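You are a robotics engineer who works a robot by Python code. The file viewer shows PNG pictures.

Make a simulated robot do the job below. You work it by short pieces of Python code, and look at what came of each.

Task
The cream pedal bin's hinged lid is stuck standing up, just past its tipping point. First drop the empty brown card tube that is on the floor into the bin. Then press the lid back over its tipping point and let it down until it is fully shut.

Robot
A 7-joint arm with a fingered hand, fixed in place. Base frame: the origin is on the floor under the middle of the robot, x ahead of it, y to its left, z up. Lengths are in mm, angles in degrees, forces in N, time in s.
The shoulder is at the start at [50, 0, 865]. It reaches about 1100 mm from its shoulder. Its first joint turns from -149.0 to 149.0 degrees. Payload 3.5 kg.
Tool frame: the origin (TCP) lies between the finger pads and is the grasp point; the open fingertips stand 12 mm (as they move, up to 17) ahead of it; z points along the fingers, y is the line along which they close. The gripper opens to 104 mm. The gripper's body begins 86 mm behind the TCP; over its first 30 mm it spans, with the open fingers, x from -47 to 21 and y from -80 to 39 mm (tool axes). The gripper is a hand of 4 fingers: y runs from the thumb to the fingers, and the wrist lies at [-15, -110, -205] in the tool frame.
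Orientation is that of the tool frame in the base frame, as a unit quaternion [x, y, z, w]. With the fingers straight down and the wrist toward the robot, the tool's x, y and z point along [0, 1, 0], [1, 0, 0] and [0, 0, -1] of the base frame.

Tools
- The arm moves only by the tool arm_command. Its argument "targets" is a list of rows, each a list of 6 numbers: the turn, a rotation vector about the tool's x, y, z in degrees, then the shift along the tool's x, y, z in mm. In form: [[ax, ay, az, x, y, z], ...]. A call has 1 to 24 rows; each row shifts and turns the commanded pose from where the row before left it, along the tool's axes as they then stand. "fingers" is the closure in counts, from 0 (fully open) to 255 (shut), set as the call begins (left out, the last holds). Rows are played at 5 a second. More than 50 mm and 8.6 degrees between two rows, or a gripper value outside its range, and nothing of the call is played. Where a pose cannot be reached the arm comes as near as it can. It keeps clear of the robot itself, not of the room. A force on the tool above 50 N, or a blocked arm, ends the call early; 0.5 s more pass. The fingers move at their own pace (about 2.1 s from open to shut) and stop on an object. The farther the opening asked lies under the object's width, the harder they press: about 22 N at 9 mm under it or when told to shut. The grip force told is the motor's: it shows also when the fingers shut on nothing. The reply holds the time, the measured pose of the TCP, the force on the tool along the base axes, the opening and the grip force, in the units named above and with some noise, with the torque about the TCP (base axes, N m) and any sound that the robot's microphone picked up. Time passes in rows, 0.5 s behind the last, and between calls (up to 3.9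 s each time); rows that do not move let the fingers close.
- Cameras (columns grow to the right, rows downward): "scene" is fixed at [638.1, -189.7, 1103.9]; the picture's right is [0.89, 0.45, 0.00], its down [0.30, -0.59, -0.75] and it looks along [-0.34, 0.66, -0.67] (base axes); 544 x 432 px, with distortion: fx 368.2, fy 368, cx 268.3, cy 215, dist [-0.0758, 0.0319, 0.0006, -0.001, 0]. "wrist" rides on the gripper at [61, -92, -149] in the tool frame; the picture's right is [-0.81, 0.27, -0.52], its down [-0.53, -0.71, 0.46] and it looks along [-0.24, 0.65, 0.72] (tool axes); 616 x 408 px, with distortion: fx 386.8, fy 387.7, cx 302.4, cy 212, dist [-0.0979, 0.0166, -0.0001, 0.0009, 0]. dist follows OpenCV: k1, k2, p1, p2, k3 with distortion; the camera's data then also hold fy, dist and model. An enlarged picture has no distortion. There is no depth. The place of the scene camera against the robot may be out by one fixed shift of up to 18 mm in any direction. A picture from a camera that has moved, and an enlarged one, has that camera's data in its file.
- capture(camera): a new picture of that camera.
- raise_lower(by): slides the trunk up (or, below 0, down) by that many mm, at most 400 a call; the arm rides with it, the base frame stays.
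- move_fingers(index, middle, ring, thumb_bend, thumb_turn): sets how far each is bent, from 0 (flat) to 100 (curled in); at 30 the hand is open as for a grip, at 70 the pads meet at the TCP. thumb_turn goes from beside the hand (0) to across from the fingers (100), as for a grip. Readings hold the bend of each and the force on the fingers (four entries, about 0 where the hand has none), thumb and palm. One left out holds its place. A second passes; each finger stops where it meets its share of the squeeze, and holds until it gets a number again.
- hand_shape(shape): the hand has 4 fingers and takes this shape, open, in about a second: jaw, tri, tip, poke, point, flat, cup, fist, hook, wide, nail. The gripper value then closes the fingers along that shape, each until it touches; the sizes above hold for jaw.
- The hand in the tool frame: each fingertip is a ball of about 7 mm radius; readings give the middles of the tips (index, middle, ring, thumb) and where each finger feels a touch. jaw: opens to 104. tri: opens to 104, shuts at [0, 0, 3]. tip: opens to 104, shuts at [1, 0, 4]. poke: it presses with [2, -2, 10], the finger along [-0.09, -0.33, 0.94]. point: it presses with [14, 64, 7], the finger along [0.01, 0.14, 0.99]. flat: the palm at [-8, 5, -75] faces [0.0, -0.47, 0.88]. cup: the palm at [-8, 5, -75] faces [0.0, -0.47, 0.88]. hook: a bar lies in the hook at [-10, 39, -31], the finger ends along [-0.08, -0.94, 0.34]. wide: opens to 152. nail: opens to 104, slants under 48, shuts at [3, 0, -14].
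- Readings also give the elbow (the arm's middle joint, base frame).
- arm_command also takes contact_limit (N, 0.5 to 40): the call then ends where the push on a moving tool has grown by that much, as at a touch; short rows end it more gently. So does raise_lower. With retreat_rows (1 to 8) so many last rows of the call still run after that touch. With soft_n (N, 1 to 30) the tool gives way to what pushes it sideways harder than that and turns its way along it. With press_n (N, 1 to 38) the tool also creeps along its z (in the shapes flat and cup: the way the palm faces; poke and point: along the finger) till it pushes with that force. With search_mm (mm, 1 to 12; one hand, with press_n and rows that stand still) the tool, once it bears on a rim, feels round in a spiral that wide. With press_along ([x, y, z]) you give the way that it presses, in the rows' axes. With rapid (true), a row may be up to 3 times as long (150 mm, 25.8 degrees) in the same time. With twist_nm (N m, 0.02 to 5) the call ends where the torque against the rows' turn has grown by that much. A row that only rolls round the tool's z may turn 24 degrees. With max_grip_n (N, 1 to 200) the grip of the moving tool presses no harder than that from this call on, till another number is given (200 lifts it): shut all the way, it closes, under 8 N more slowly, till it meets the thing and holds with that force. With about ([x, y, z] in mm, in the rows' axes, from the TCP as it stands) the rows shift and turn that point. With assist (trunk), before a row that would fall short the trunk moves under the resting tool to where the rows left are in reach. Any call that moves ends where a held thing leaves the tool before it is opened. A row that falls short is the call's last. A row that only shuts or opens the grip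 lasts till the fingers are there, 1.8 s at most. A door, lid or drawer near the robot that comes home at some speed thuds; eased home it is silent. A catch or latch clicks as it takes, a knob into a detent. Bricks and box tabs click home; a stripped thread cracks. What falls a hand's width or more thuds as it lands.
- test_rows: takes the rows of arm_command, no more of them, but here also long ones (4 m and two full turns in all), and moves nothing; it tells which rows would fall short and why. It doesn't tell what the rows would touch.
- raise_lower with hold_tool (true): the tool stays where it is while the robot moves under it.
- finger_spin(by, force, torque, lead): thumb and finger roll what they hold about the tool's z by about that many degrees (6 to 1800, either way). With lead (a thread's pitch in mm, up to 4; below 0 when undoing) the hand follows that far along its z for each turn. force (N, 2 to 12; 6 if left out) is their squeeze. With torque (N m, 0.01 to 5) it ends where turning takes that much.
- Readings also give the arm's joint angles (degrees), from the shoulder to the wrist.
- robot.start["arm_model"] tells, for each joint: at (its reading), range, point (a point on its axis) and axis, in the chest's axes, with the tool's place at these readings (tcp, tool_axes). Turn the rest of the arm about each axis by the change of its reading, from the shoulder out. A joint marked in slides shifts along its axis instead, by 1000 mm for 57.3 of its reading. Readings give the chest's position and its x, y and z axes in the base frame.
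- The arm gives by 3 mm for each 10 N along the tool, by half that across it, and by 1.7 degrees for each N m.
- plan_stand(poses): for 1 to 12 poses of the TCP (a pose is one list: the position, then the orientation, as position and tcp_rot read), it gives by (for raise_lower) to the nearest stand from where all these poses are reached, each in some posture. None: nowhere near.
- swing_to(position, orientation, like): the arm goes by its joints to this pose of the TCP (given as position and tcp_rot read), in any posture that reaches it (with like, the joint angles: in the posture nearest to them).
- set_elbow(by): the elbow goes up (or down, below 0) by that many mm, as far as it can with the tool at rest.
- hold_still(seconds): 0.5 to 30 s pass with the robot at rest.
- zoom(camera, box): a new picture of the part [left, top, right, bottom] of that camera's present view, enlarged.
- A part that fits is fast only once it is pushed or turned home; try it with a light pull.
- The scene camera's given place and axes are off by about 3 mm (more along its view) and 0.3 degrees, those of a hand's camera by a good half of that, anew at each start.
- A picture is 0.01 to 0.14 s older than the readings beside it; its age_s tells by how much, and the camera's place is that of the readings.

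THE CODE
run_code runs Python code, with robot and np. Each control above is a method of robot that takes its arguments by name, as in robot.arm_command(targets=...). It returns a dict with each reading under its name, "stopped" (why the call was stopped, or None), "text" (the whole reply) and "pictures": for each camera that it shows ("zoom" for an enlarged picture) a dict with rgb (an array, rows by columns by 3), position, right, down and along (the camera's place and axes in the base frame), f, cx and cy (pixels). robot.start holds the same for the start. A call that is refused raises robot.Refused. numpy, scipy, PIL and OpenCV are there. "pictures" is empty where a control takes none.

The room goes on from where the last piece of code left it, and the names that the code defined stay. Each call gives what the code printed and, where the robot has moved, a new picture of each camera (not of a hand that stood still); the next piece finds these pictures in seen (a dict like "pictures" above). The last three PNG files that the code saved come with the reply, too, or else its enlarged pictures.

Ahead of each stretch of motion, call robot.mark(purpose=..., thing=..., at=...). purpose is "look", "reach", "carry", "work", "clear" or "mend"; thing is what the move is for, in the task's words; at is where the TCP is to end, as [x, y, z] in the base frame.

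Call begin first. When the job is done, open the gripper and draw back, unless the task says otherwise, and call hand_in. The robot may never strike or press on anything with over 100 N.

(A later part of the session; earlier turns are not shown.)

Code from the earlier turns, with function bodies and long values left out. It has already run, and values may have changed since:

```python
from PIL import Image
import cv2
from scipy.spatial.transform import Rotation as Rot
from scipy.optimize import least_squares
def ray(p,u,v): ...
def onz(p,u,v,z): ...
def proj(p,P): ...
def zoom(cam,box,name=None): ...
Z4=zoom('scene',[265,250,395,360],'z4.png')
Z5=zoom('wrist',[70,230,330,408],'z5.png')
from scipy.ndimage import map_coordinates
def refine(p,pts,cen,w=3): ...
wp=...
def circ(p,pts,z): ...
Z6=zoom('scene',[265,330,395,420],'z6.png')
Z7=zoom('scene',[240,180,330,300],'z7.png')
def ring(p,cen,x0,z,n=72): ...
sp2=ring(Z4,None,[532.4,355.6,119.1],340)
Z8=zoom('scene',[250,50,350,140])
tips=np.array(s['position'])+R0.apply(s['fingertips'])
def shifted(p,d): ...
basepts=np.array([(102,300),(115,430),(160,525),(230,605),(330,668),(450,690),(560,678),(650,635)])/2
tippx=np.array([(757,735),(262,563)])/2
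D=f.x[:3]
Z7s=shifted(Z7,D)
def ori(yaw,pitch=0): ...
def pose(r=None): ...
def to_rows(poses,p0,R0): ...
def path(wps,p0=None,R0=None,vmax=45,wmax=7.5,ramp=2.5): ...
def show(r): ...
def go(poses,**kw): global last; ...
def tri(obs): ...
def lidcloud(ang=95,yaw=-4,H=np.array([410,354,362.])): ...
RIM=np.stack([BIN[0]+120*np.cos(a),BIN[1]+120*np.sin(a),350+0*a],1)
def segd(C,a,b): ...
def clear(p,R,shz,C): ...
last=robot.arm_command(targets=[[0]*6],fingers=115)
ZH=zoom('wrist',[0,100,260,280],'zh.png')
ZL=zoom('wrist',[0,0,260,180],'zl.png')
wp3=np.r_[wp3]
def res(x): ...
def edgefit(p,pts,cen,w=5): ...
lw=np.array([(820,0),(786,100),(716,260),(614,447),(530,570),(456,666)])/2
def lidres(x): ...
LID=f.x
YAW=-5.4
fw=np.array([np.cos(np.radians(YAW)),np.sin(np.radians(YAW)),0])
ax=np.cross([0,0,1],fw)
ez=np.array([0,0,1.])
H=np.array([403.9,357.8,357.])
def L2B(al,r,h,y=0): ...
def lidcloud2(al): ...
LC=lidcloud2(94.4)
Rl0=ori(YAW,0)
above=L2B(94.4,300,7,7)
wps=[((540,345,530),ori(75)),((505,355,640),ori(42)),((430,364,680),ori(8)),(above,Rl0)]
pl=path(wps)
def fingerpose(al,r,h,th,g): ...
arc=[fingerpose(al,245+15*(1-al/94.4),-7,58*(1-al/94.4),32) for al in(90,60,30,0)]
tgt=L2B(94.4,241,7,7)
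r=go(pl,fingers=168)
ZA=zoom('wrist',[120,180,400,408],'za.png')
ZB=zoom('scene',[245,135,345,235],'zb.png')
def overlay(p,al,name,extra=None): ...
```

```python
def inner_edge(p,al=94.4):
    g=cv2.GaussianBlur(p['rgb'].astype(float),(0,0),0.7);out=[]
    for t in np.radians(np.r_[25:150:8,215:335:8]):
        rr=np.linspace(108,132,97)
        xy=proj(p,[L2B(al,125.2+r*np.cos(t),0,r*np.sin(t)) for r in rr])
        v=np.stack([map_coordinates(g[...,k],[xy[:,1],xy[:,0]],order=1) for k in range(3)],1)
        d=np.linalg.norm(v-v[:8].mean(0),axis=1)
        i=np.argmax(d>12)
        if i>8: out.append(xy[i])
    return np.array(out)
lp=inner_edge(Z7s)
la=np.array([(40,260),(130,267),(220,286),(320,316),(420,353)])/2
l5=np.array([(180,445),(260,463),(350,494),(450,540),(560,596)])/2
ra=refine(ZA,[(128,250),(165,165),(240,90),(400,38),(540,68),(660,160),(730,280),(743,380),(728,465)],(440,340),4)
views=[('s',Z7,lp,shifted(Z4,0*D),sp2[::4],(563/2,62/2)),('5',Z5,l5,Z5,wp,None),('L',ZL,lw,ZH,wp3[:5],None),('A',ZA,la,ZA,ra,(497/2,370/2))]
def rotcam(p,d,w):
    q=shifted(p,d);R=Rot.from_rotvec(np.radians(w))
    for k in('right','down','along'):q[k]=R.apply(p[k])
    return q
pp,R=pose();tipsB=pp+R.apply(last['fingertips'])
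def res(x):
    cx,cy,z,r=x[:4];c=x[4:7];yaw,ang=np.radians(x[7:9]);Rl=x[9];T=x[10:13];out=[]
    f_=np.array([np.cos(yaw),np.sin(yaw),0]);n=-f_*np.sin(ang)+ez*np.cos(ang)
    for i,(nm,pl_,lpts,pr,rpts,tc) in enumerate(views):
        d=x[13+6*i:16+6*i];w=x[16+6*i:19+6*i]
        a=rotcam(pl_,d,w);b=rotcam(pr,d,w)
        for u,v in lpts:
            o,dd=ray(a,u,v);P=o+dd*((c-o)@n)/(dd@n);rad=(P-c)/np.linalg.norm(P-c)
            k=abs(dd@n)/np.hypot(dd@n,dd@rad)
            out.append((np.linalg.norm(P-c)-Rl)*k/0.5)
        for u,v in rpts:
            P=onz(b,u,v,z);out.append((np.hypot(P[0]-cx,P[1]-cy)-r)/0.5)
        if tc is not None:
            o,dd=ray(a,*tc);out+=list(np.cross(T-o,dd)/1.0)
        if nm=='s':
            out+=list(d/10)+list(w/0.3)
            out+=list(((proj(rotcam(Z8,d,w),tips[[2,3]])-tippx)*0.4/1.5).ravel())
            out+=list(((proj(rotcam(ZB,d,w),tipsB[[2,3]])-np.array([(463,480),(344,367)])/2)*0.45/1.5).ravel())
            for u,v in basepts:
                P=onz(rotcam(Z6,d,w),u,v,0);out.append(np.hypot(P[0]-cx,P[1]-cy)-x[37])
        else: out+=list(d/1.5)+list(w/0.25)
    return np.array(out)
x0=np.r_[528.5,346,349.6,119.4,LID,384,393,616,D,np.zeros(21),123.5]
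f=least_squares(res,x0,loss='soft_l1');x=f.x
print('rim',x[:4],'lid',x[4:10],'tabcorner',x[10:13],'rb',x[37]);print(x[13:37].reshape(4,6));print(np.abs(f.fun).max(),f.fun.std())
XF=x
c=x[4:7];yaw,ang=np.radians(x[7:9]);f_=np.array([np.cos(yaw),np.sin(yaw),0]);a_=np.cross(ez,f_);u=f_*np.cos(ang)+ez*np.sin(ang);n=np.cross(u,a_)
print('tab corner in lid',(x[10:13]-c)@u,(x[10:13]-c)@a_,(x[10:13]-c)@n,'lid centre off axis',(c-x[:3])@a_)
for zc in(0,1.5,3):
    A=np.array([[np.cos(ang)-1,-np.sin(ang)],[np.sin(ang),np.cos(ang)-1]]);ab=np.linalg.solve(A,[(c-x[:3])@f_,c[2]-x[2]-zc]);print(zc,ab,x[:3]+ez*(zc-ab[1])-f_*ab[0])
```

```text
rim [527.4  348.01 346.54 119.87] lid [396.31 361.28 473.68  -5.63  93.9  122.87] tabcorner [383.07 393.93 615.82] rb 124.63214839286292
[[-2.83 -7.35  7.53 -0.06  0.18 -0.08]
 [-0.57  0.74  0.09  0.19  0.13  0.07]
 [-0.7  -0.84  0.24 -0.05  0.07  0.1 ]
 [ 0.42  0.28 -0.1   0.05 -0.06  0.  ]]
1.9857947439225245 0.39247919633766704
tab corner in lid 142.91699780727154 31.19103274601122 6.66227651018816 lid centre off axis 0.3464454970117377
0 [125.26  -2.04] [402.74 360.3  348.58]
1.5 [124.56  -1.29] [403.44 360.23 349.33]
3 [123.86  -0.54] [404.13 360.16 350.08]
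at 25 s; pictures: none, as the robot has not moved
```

```python
YAW=-5.6;fw=np.array([np.cos(np.radians(YAW)),np.sin(np.radians(YAW)),0]);ax=np.cross([0,0,1],fw)
H=np.array([403.4,360.2,349.3])
def L2B(al,r,h,y=0):
    a=np.radians(al);u=fw*np.cos(a)+ez*np.sin(a);n=np.cross(u,ax)
    return H+u*r+n*(h-1.3)+ax*y
def arcpose(al):
    # al: angle of the lid when it rests on the fingertips
    k=np.clip((91.5-al)/91.5,0,1)
    r=np.interp(al,[10,60,91.5],[263,243,240]);h=np.interp(al,[10,40],[-4,-7])
    R=ori(YAW,58*k);return L2B(al,r,h,8)-R.apply([0,25,4]),R
p,R=arcpose(91.5);print(p,L2B(93.9,244,8,8))
r=go(path([(p,R)],vmax=18,ramp=2));show(r)
if not r['stopped']:
    robot.mark(purpose='work',thing="pedal bin's lid",at=[round(float(v)) for v in arcpose(76)[0]])
    r=go([arcpose(a) for a in np.linspace(91.5,76,16)[1:]],contact_limit=5);show(r)
ZC=zoom('scene',[255,150,375,270],'zc.png')
```

```text
[381.31 370.4  593.44] [381.01 370.43 592.28]
stopped None
clock 26.0
position [381.1, 369.9, 593.0]
tcp_rot [0.741, 0.672, -0.002, 0.0]
force [-0.3, 0.5, -0.1]
opening 36.1
grasp_force 0.0
finger forces [0.1, 0.0, 0.0, 0.0, 0.1, 0.0]
joint angles [-58.8, 81.5, 0.9, 0.9, -35.7, -68.1, 74.0]
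chest position [-1.2, 1.2, 861.2]
   bend: [56.0, 56.0, 56.0, 56.0, 100.0]
   fingertips: [[6.5, 25.5, 3.4], [-10.6, 24.8, 4.0], [-26.7, 24.6, -0.5], [-0.2, -24.7, 3.5]]
   joints allow a turn about the tool's z of: [90.0, -10.0]
stopped None
clock 29.6
position [446.5, 364.8, 589.4]
tcp_rot [0.738, 0.67, -0.058, -0.063]
force [-0.3, 0.4, 0.6]
opening 36.8
grasp_force 0.0
finger forces [0.0, 0.0, 0.1, 0.0, 0.2, 0.0]
joint angles [-47.8, 83.9, 2.4, 2.4, -23.1, -68.6, 59.0]
chest position [-1.0, 1.2, 861.2]
   bend: [56.0, 56.0, 56.0, 56.0, 100.0]
   fingertips: [[6.5, 25.5, 3.4], [-10.6, 24.8, 4.0], [-26.7, 24.6, -0.5], [-0.2, -24.7, 3.5]]
   joints allow a turn about the tool's z of: [80.0, -170.0]
at 30 s; pictures: scene, wrist, zc.png
```

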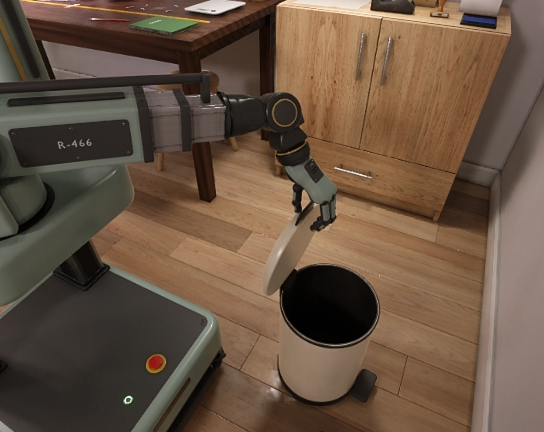

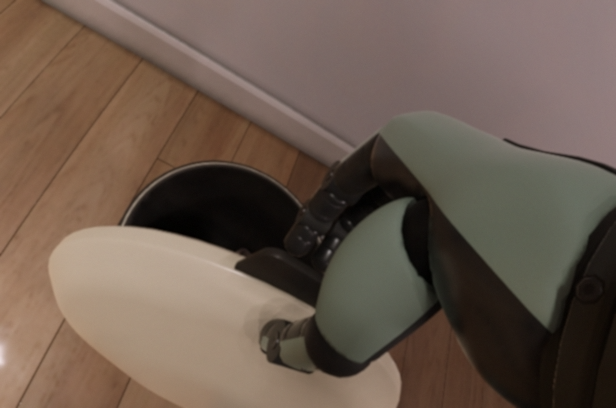

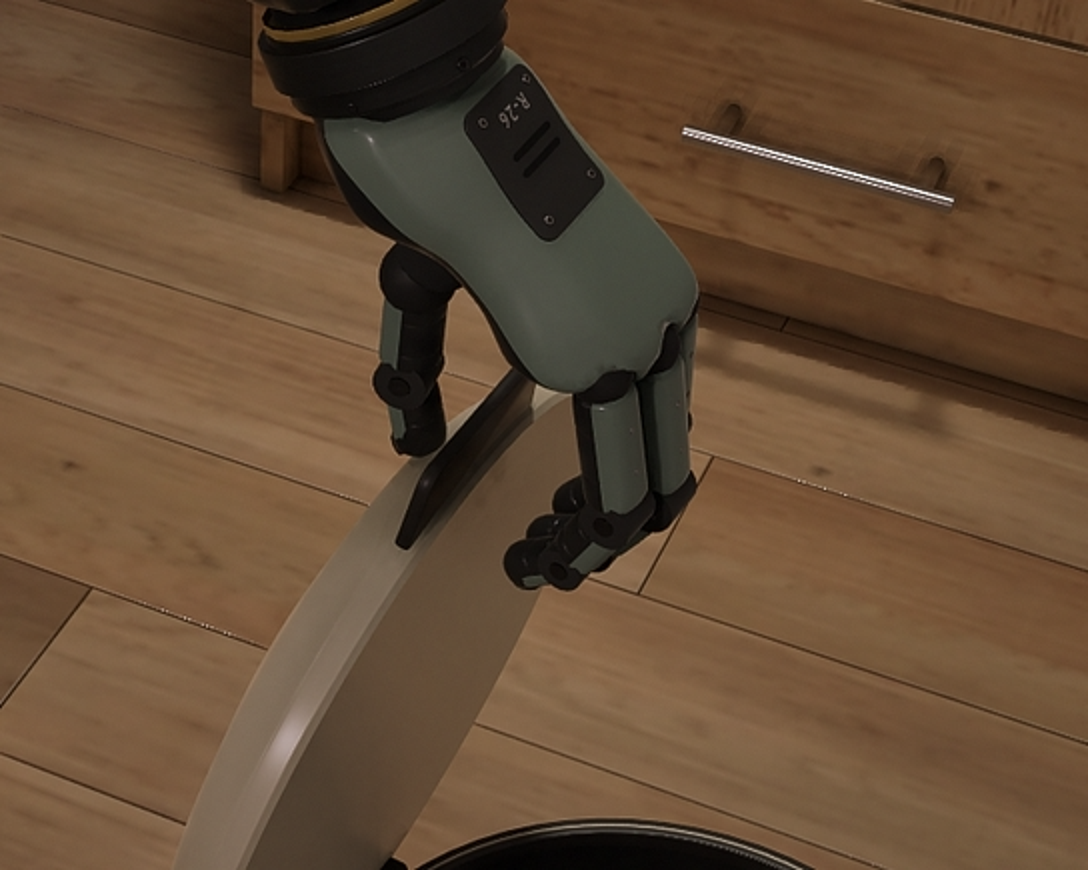

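```python
def overlay(p,al,name):
    im=cv2.resize((255*(p['rgb']/255.)**0.7).astype(np.uint8),None,fx=2,fy=2,interpolation=cv2.INTER_CUBIC)
    def dots(P,col):
        for q in proj(p,P): cv2.circle(im,(int(q[0]*2+.5),int(q[1]*2+.5)),2,col,-1)
    a=np.linspace(0,2*np.pi,90)
    dots([L2B(al,124.6+122.9*np.cos(t),0,122.9*np.sin(t)) for t in a],(0,255,0))
    for h,col in((3.5,(255,0,0)),(10,(255,255,0))):
        dots([L2B(al,268.5,h,y) for y in np.linspace(-36,36,15)]+[L2B(al,r,h,y) for y in(-36,36) for r in np.linspace(242,268.5,6)],col)
    dots(np.stack([XF[0]+XF[3]*np.cos(a),XF[1]+XF[3]*np.sin(a),XF[2]+0*a],1),(255,0,255))
    pp,R=pose()
    for t in last['fingertips']:
        X=pp+R.apply(t);q=proj(p,X)[0];rad=7*p['f']/((X-p['position'])@p['along'])
        cv2.circle(im,(int(q[0]*2+.5),int(q[1]*2+.5)),int(rad*2),(0,255,255),1)
    Image.fromarray(im).save(name)
SC=lambda p:rotcam(p,XF[13:16],XF[16:19])
ZC2=zoom('scene',[245,180,395,350])
overlay(SC(ZC2),80.5,'oc.png');overlay(robot.capture(camera='wrist')['pictures']['wrist'],80.5,'ow.png')
```

```text
at 30 s; pictures: oc.png, ow.png
```

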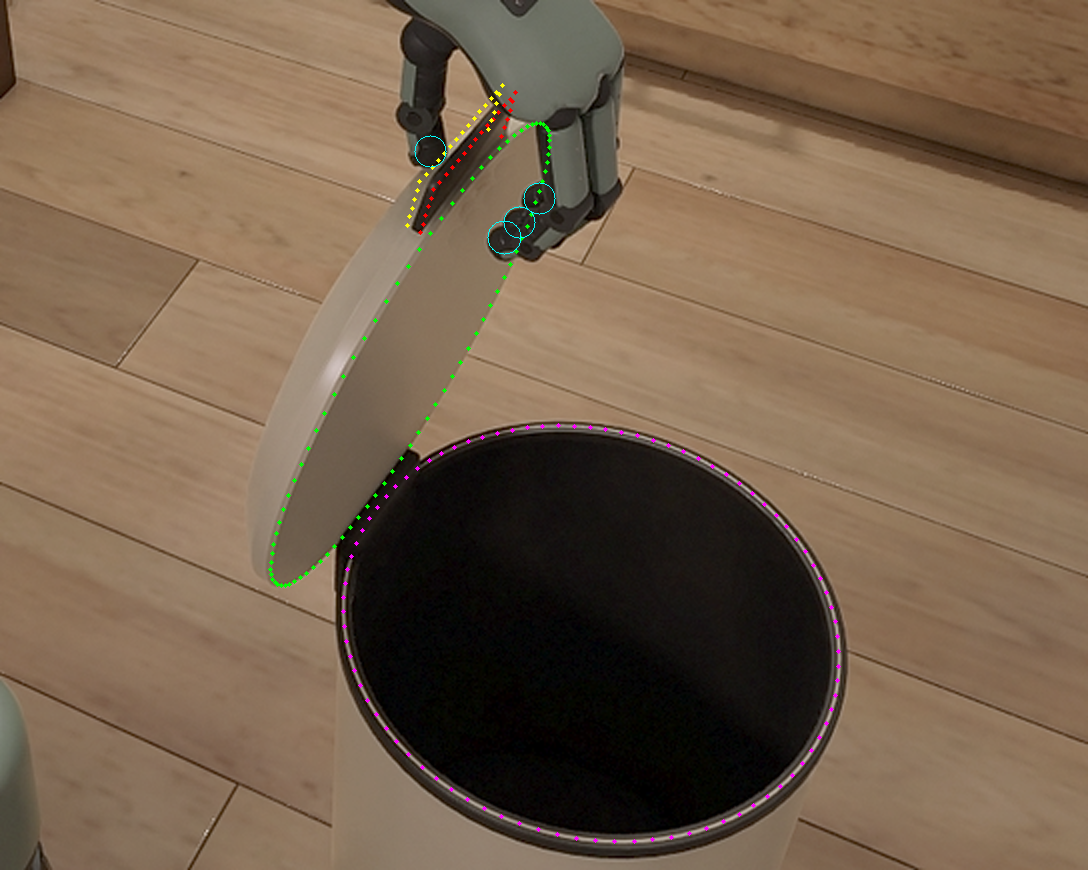

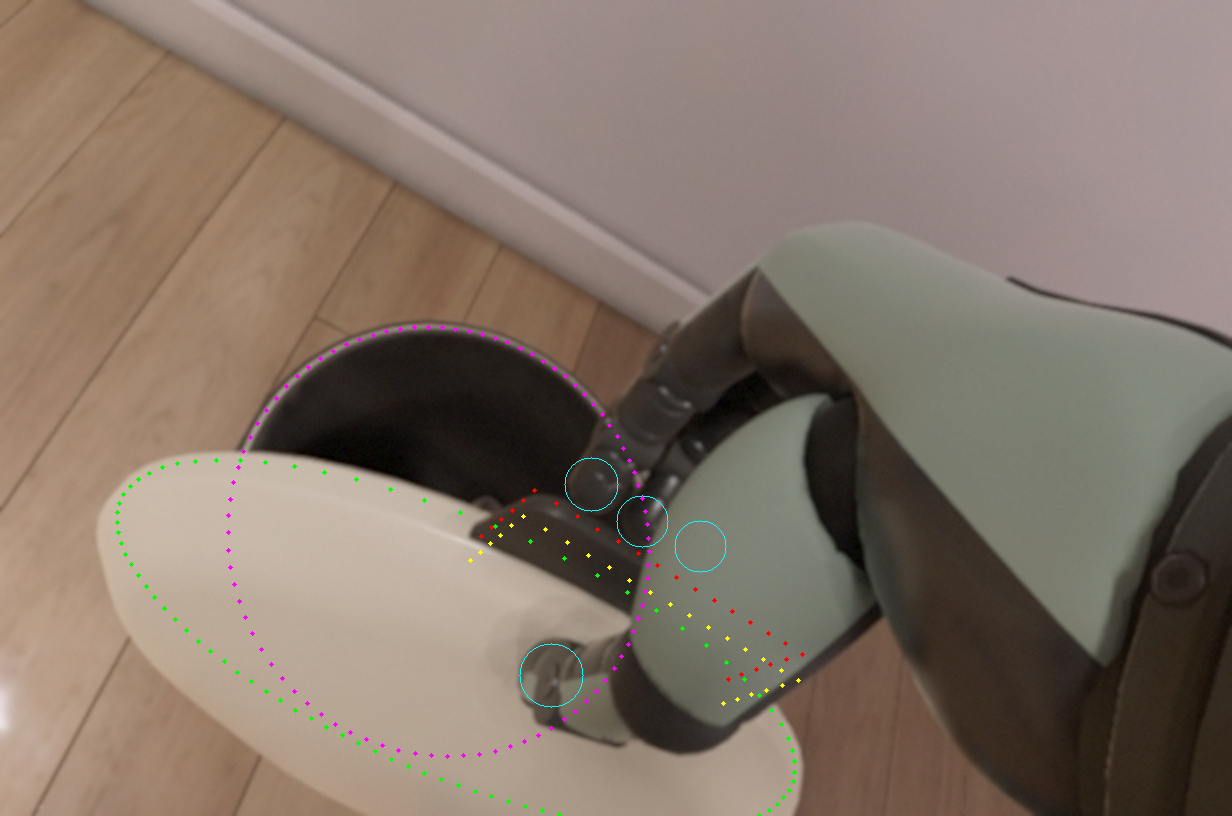

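```python
robot.mark(purpose='work',thing="pedal bin's lid",at=[round(float(v)) for v in arcpose(0)[0]])
n=24;w=np.minimum(1,np.minimum(np.arange(1,n+1)/2.5,np.arange(n,0,-1)/4));als=76-(76-8)*np.cumsum(w)/w.sum()
r=go([arcpose(a) for a in als]);show(r);print(arcpose(8)[0])
ZE=zoom('scene',[300,240,440,352]);overlay(SC(ZE),8,'oe.png');overlay(robot.capture(camera='wrist')['pictures']['wrist'],8,'ow.png')
```

```text
stopped None
clock 34.8
position [652.6, 344.0, 402.1]
tcp_rot [0.663, 0.601, -0.3, -0.331]
force [0.8, -0.2, -0.7]
opening 36.5
grasp_force 0.3
finger forces [0.0, 0.0, 0.8, 0.0, 0.0, 0.0]
joint angles [-24.5, 72.2, 11.6, 11.6, 8.1, -86.2, 28.5]
chest position [-0.6, 1.2, 861.2]
   bend: [56.0, 56.0, 56.0, 55.0, 100.0]
   fingertips: [[6.5, 25.5, 3.4], [-10.6, 24.8, 4.0], [-27.9, 26.1, -0.2], [-0.2, -24.7, 3.5]]
   touch: [-, -, [-28.4, 20.0, -3.6], -]
   joints allow a turn about the tool's z of: [50.0, -90.0]
[652.29 343.83 403.01]
at 35 s; pictures: scene, wrist, oe.png, ow.png
```

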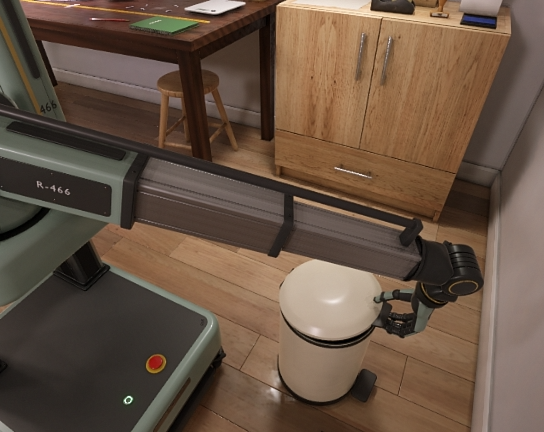

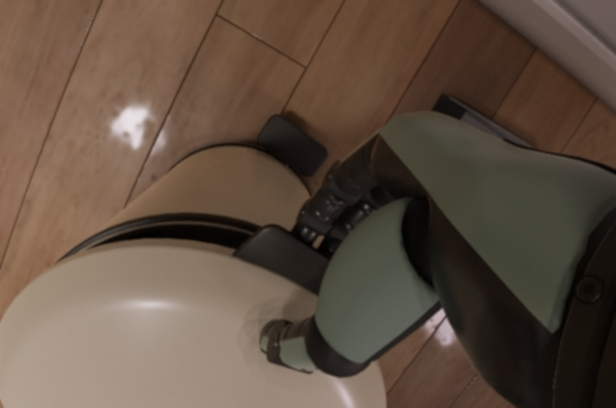

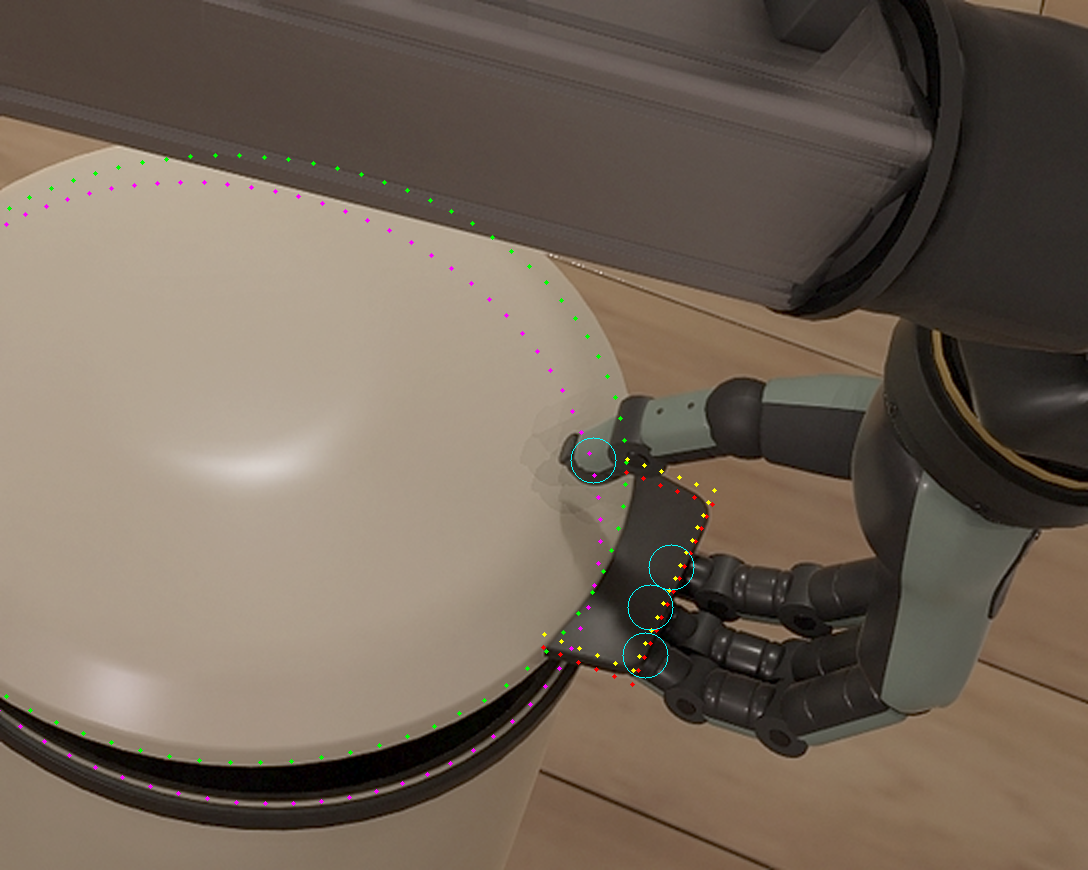

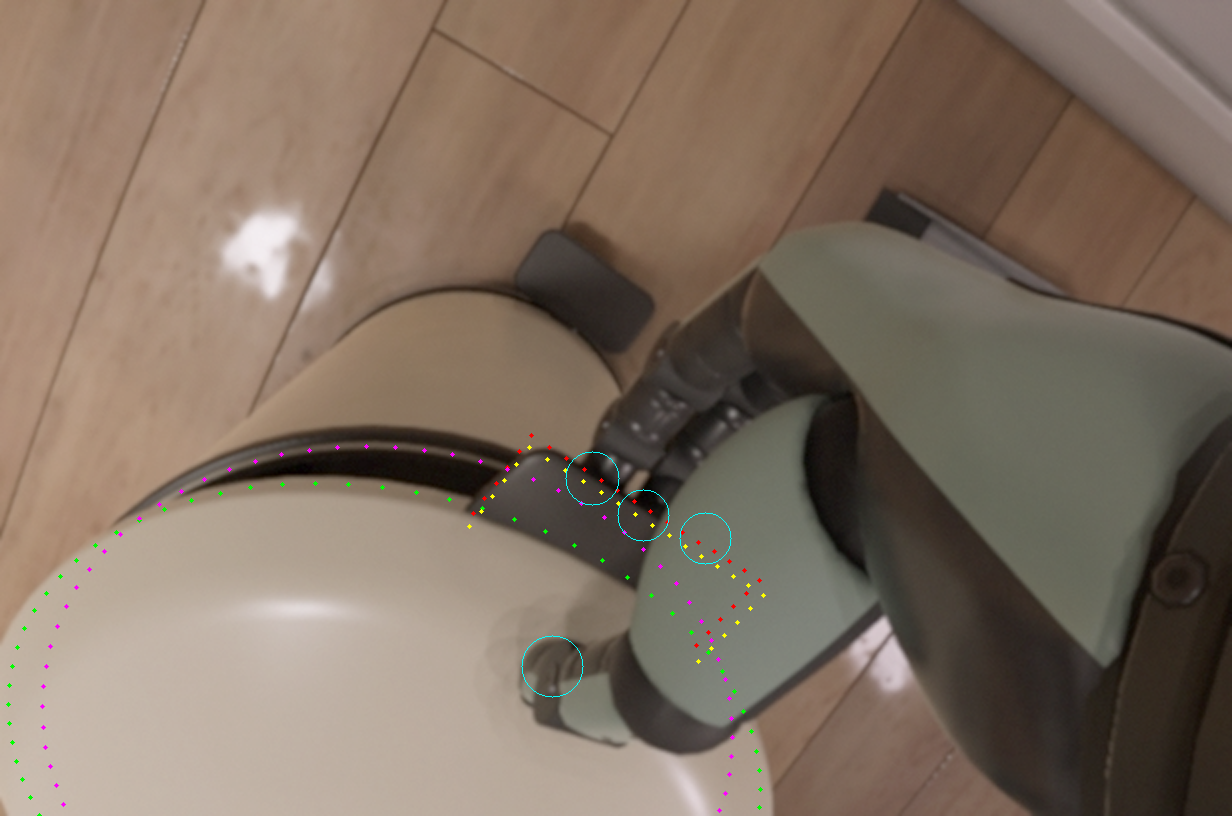

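```python
r=go([arcpose(a) for a in (7.2,6.2,5.2,4.2,3.2,2.3,1.5,0.7,0,-0.7,-1.3)],contact_limit=3);show(r)
ZE=zoom('scene',[300,250,440,362]);overlay(SC(ZE),0,'oe.png');overlay(robot.capture(camera='wrist')['pictures']['wrist'],0,'ow.png')
```

```text
stopped None
clock 37.4
position [656.1, 343.3, 363.3]
tcp_rot [0.648, 0.59, -0.322, -0.359]
force [0.1, -0.6, 1.0]
opening 36.5
grasp_force 0.1
finger forces [0.0, 0.0, 0.0, 0.0, 0.0, 0.0]
joint angles [-23.7, 69.3, 12.6, 12.6, 10.2, -87.4, 27.1]
chest position [-0.6, 1.2, 861.2]
   bend: [56.0, 56.0, 57.0, 55.0, 100.0]
   fingertips: [[6.5, 25.5, 3.4], [-10.6, 24.8, 4.0], [-27.5, 24.8, -0.3], [-0.2, -24.7, 3.5]]
   joints allow a turn about the tool's z of: [30.0, -70.0]
at 37 s; pictures: scene, wrist, oe.png, ow.png
```

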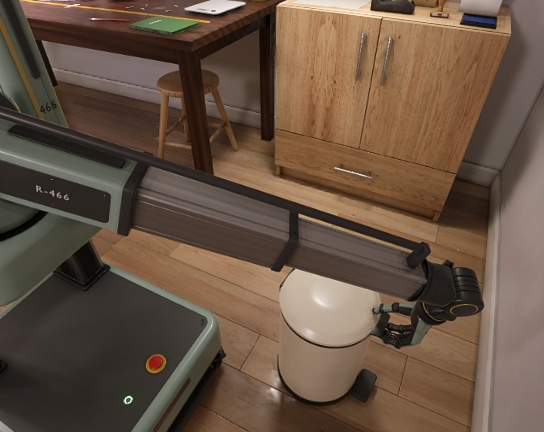

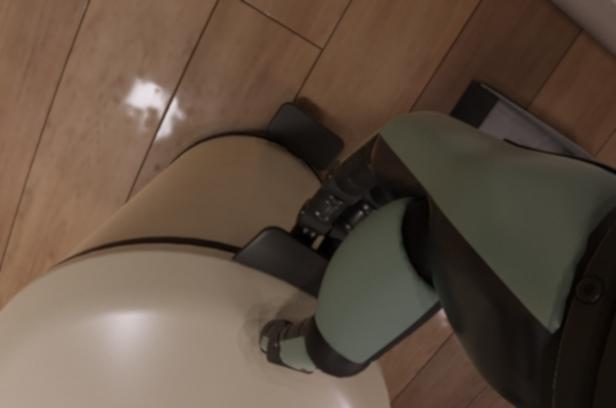

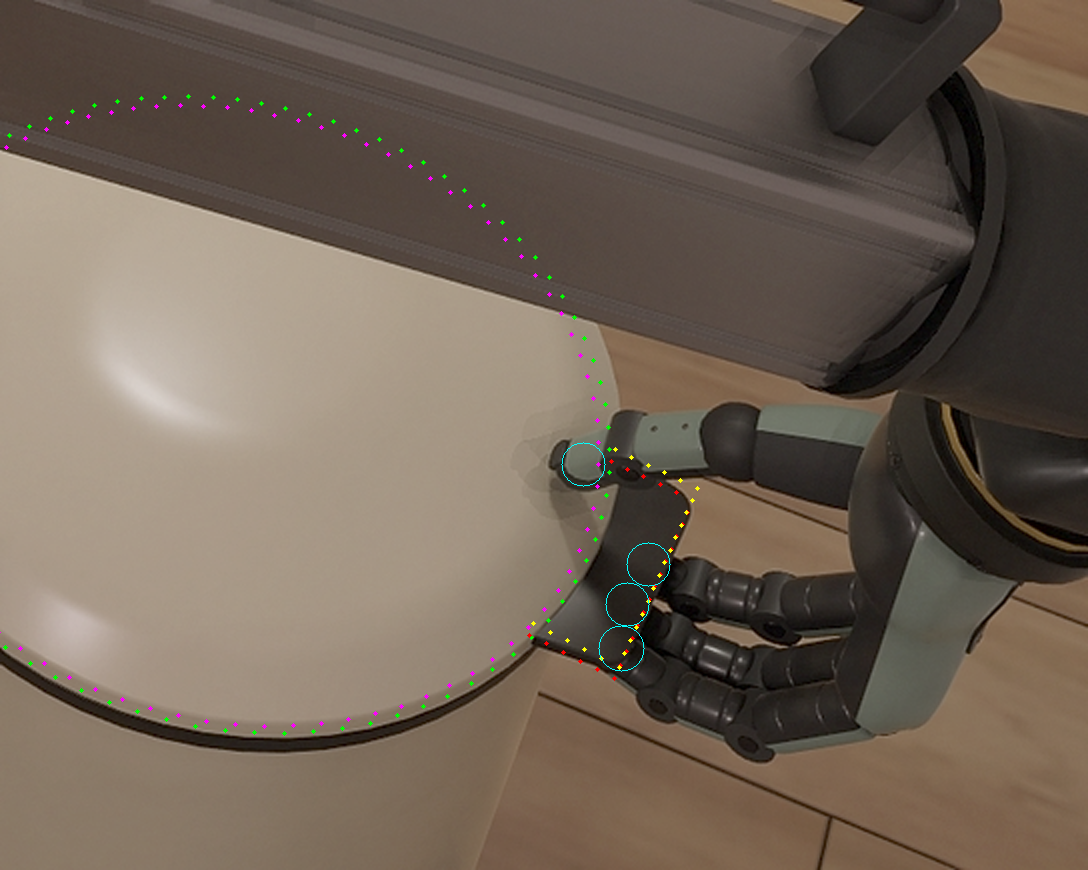

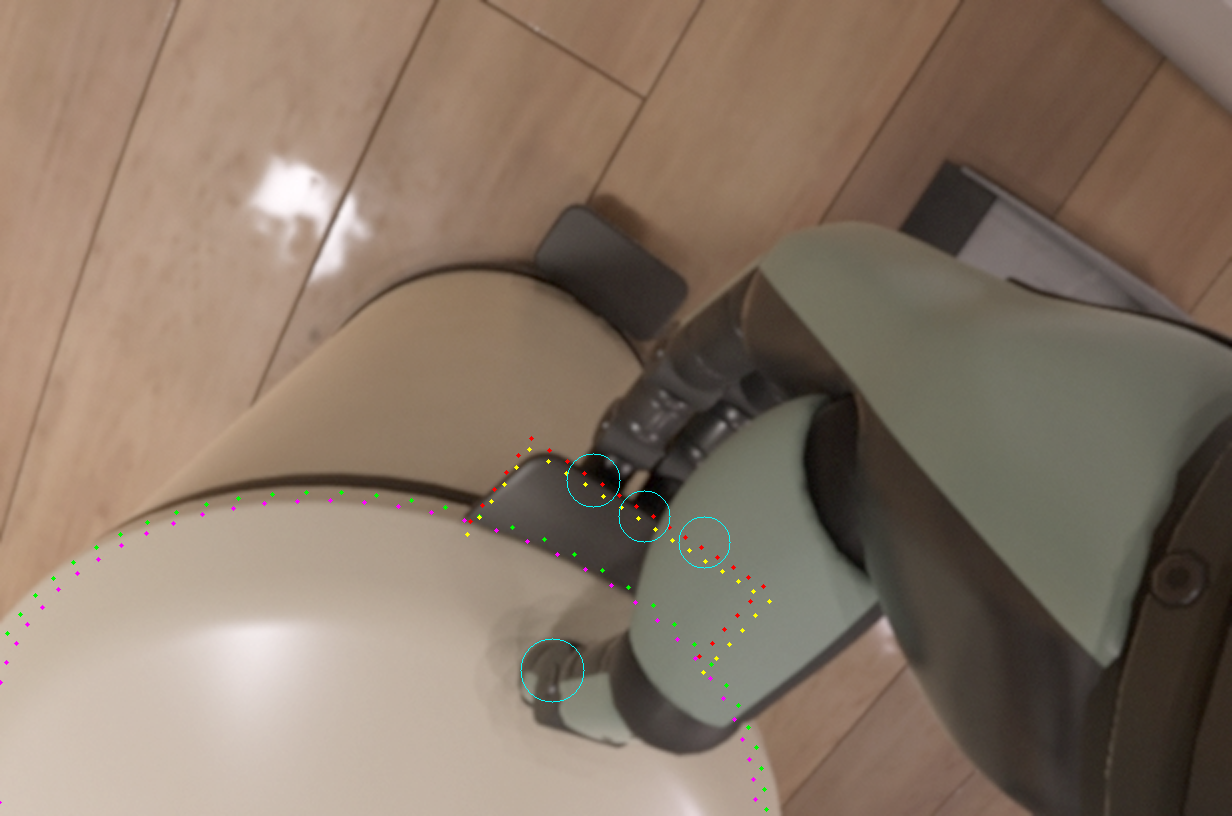

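```python
p,R=pose()
end=np.array([660,335,560.])
robot.mark(purpose='clear',thing="pedal bin's lid",at=[660,335,560])
pl=path([(p+fw*24+[0,0,-1],R)],vmax=10,ramp=2)
pl+=path([(p+fw*34+[0,0,55],ori(YAW,52)),(end,ori(YAW,25))],*pl[-1],vmax=35)
rows=to_rows(pl,p,R);t=robot.test_rows(targets=rows)['text'];print(t)
if t.startswith('every row'):
    last=robot.arm_command(targets=rows,fingers=0);show(last)
    ZF=zoom('scene',[260,250,420,410],'zf.png');ZG=zoom('scene',[310,290,400,362],'zg.png');overlay(SC(ZF),0,'of.png')
```

```text
every row is in reach
fingertips at the last pose, as now bent (base frame): [[682.0, 339.0, 545.0], [680.0, 323.0, 545.0], [680.0, 305.0, 549.0], [637.0, 338.0, 567.0]]
stopped None
clock 40.4
position [661.2, 335.5, 559.0]
tcp_rot [0.724, 0.654, -0.147, -0.163]
force [-0.7, -0.3, 1.0]
opening 98.9
grasp_force 0.1
finger forces [0.0, 0.0, 0.0, 0.0, 0.1, 0.1]
joint angles [-28.3, 84.1, 8.1, 8.1, -6.8, -74.6, 35.2]
chest position [-0.7, 1.2, 861.2]
   bend: [30.0, 30.0, 30.0, 34.0, 97.0]
   fingertips: [[6.1, 59.2, 2.8], [-11.2, 58.2, 4.1], [-28.6, 59.3, 0.0], [0.0, -60.3, 0.8]]
   joints allow a turn about the tool's z of: [70.0, -100.0]
at 40 s; pictures: scene, wrist, zf.png, zg.png, of.png
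```

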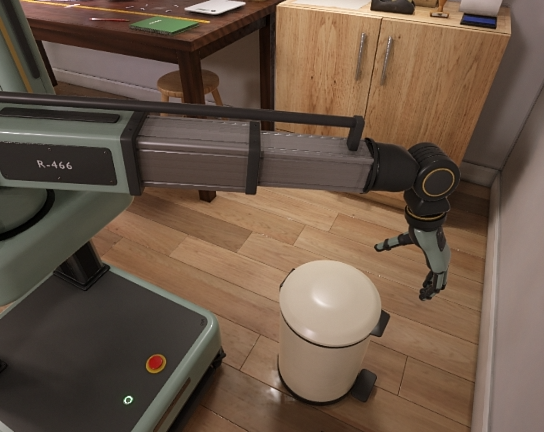

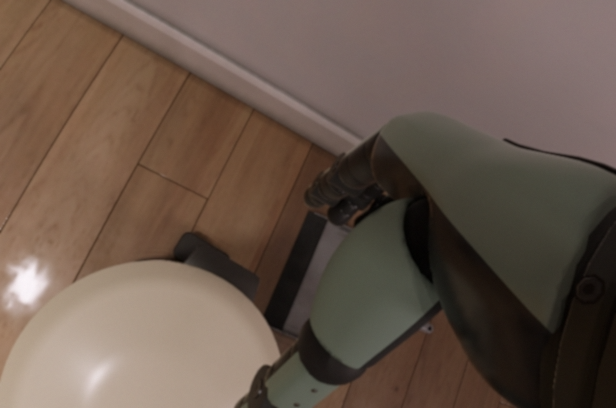

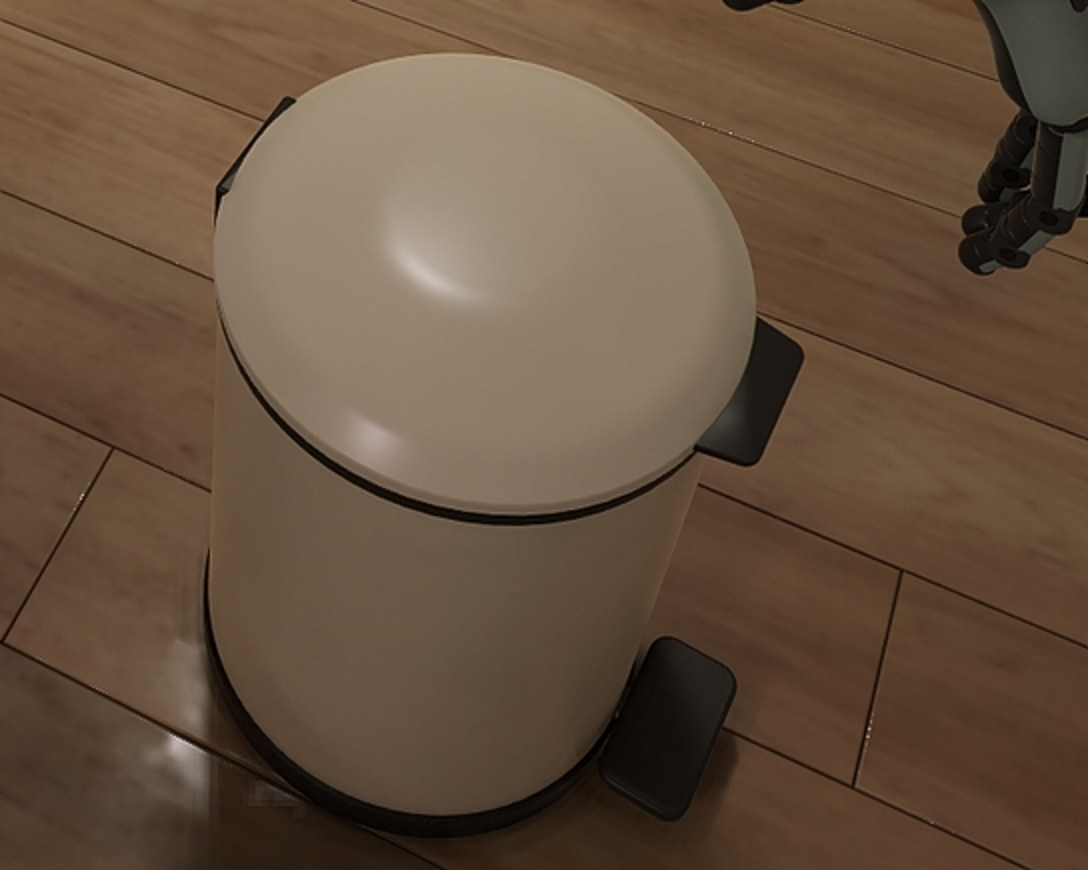

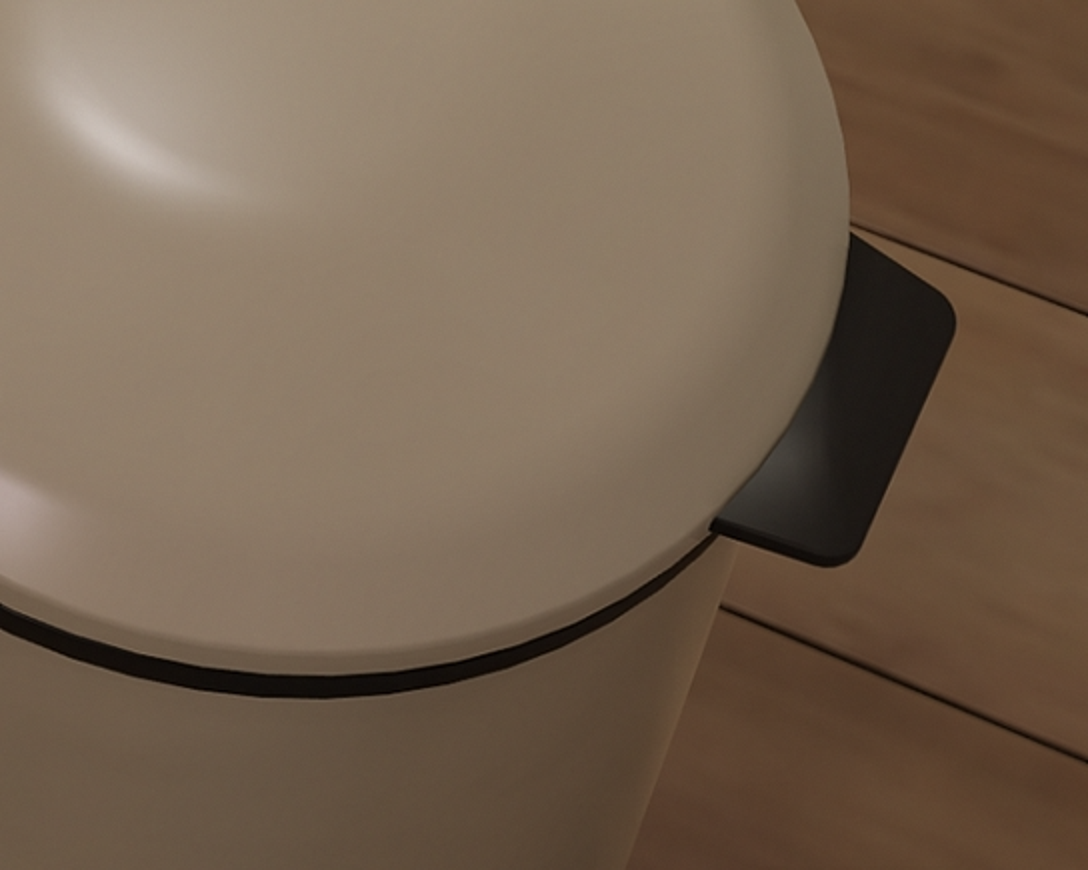

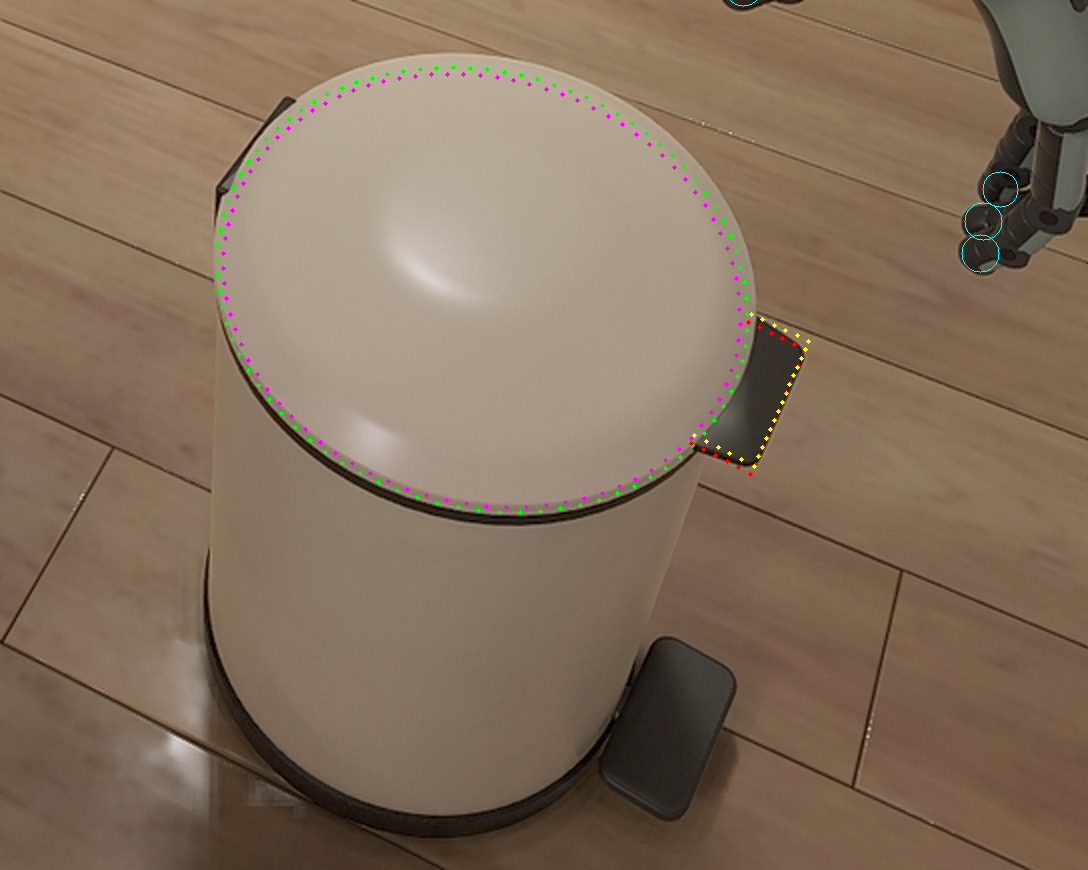

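Request:
hand_in()

```text
Handed in.
```

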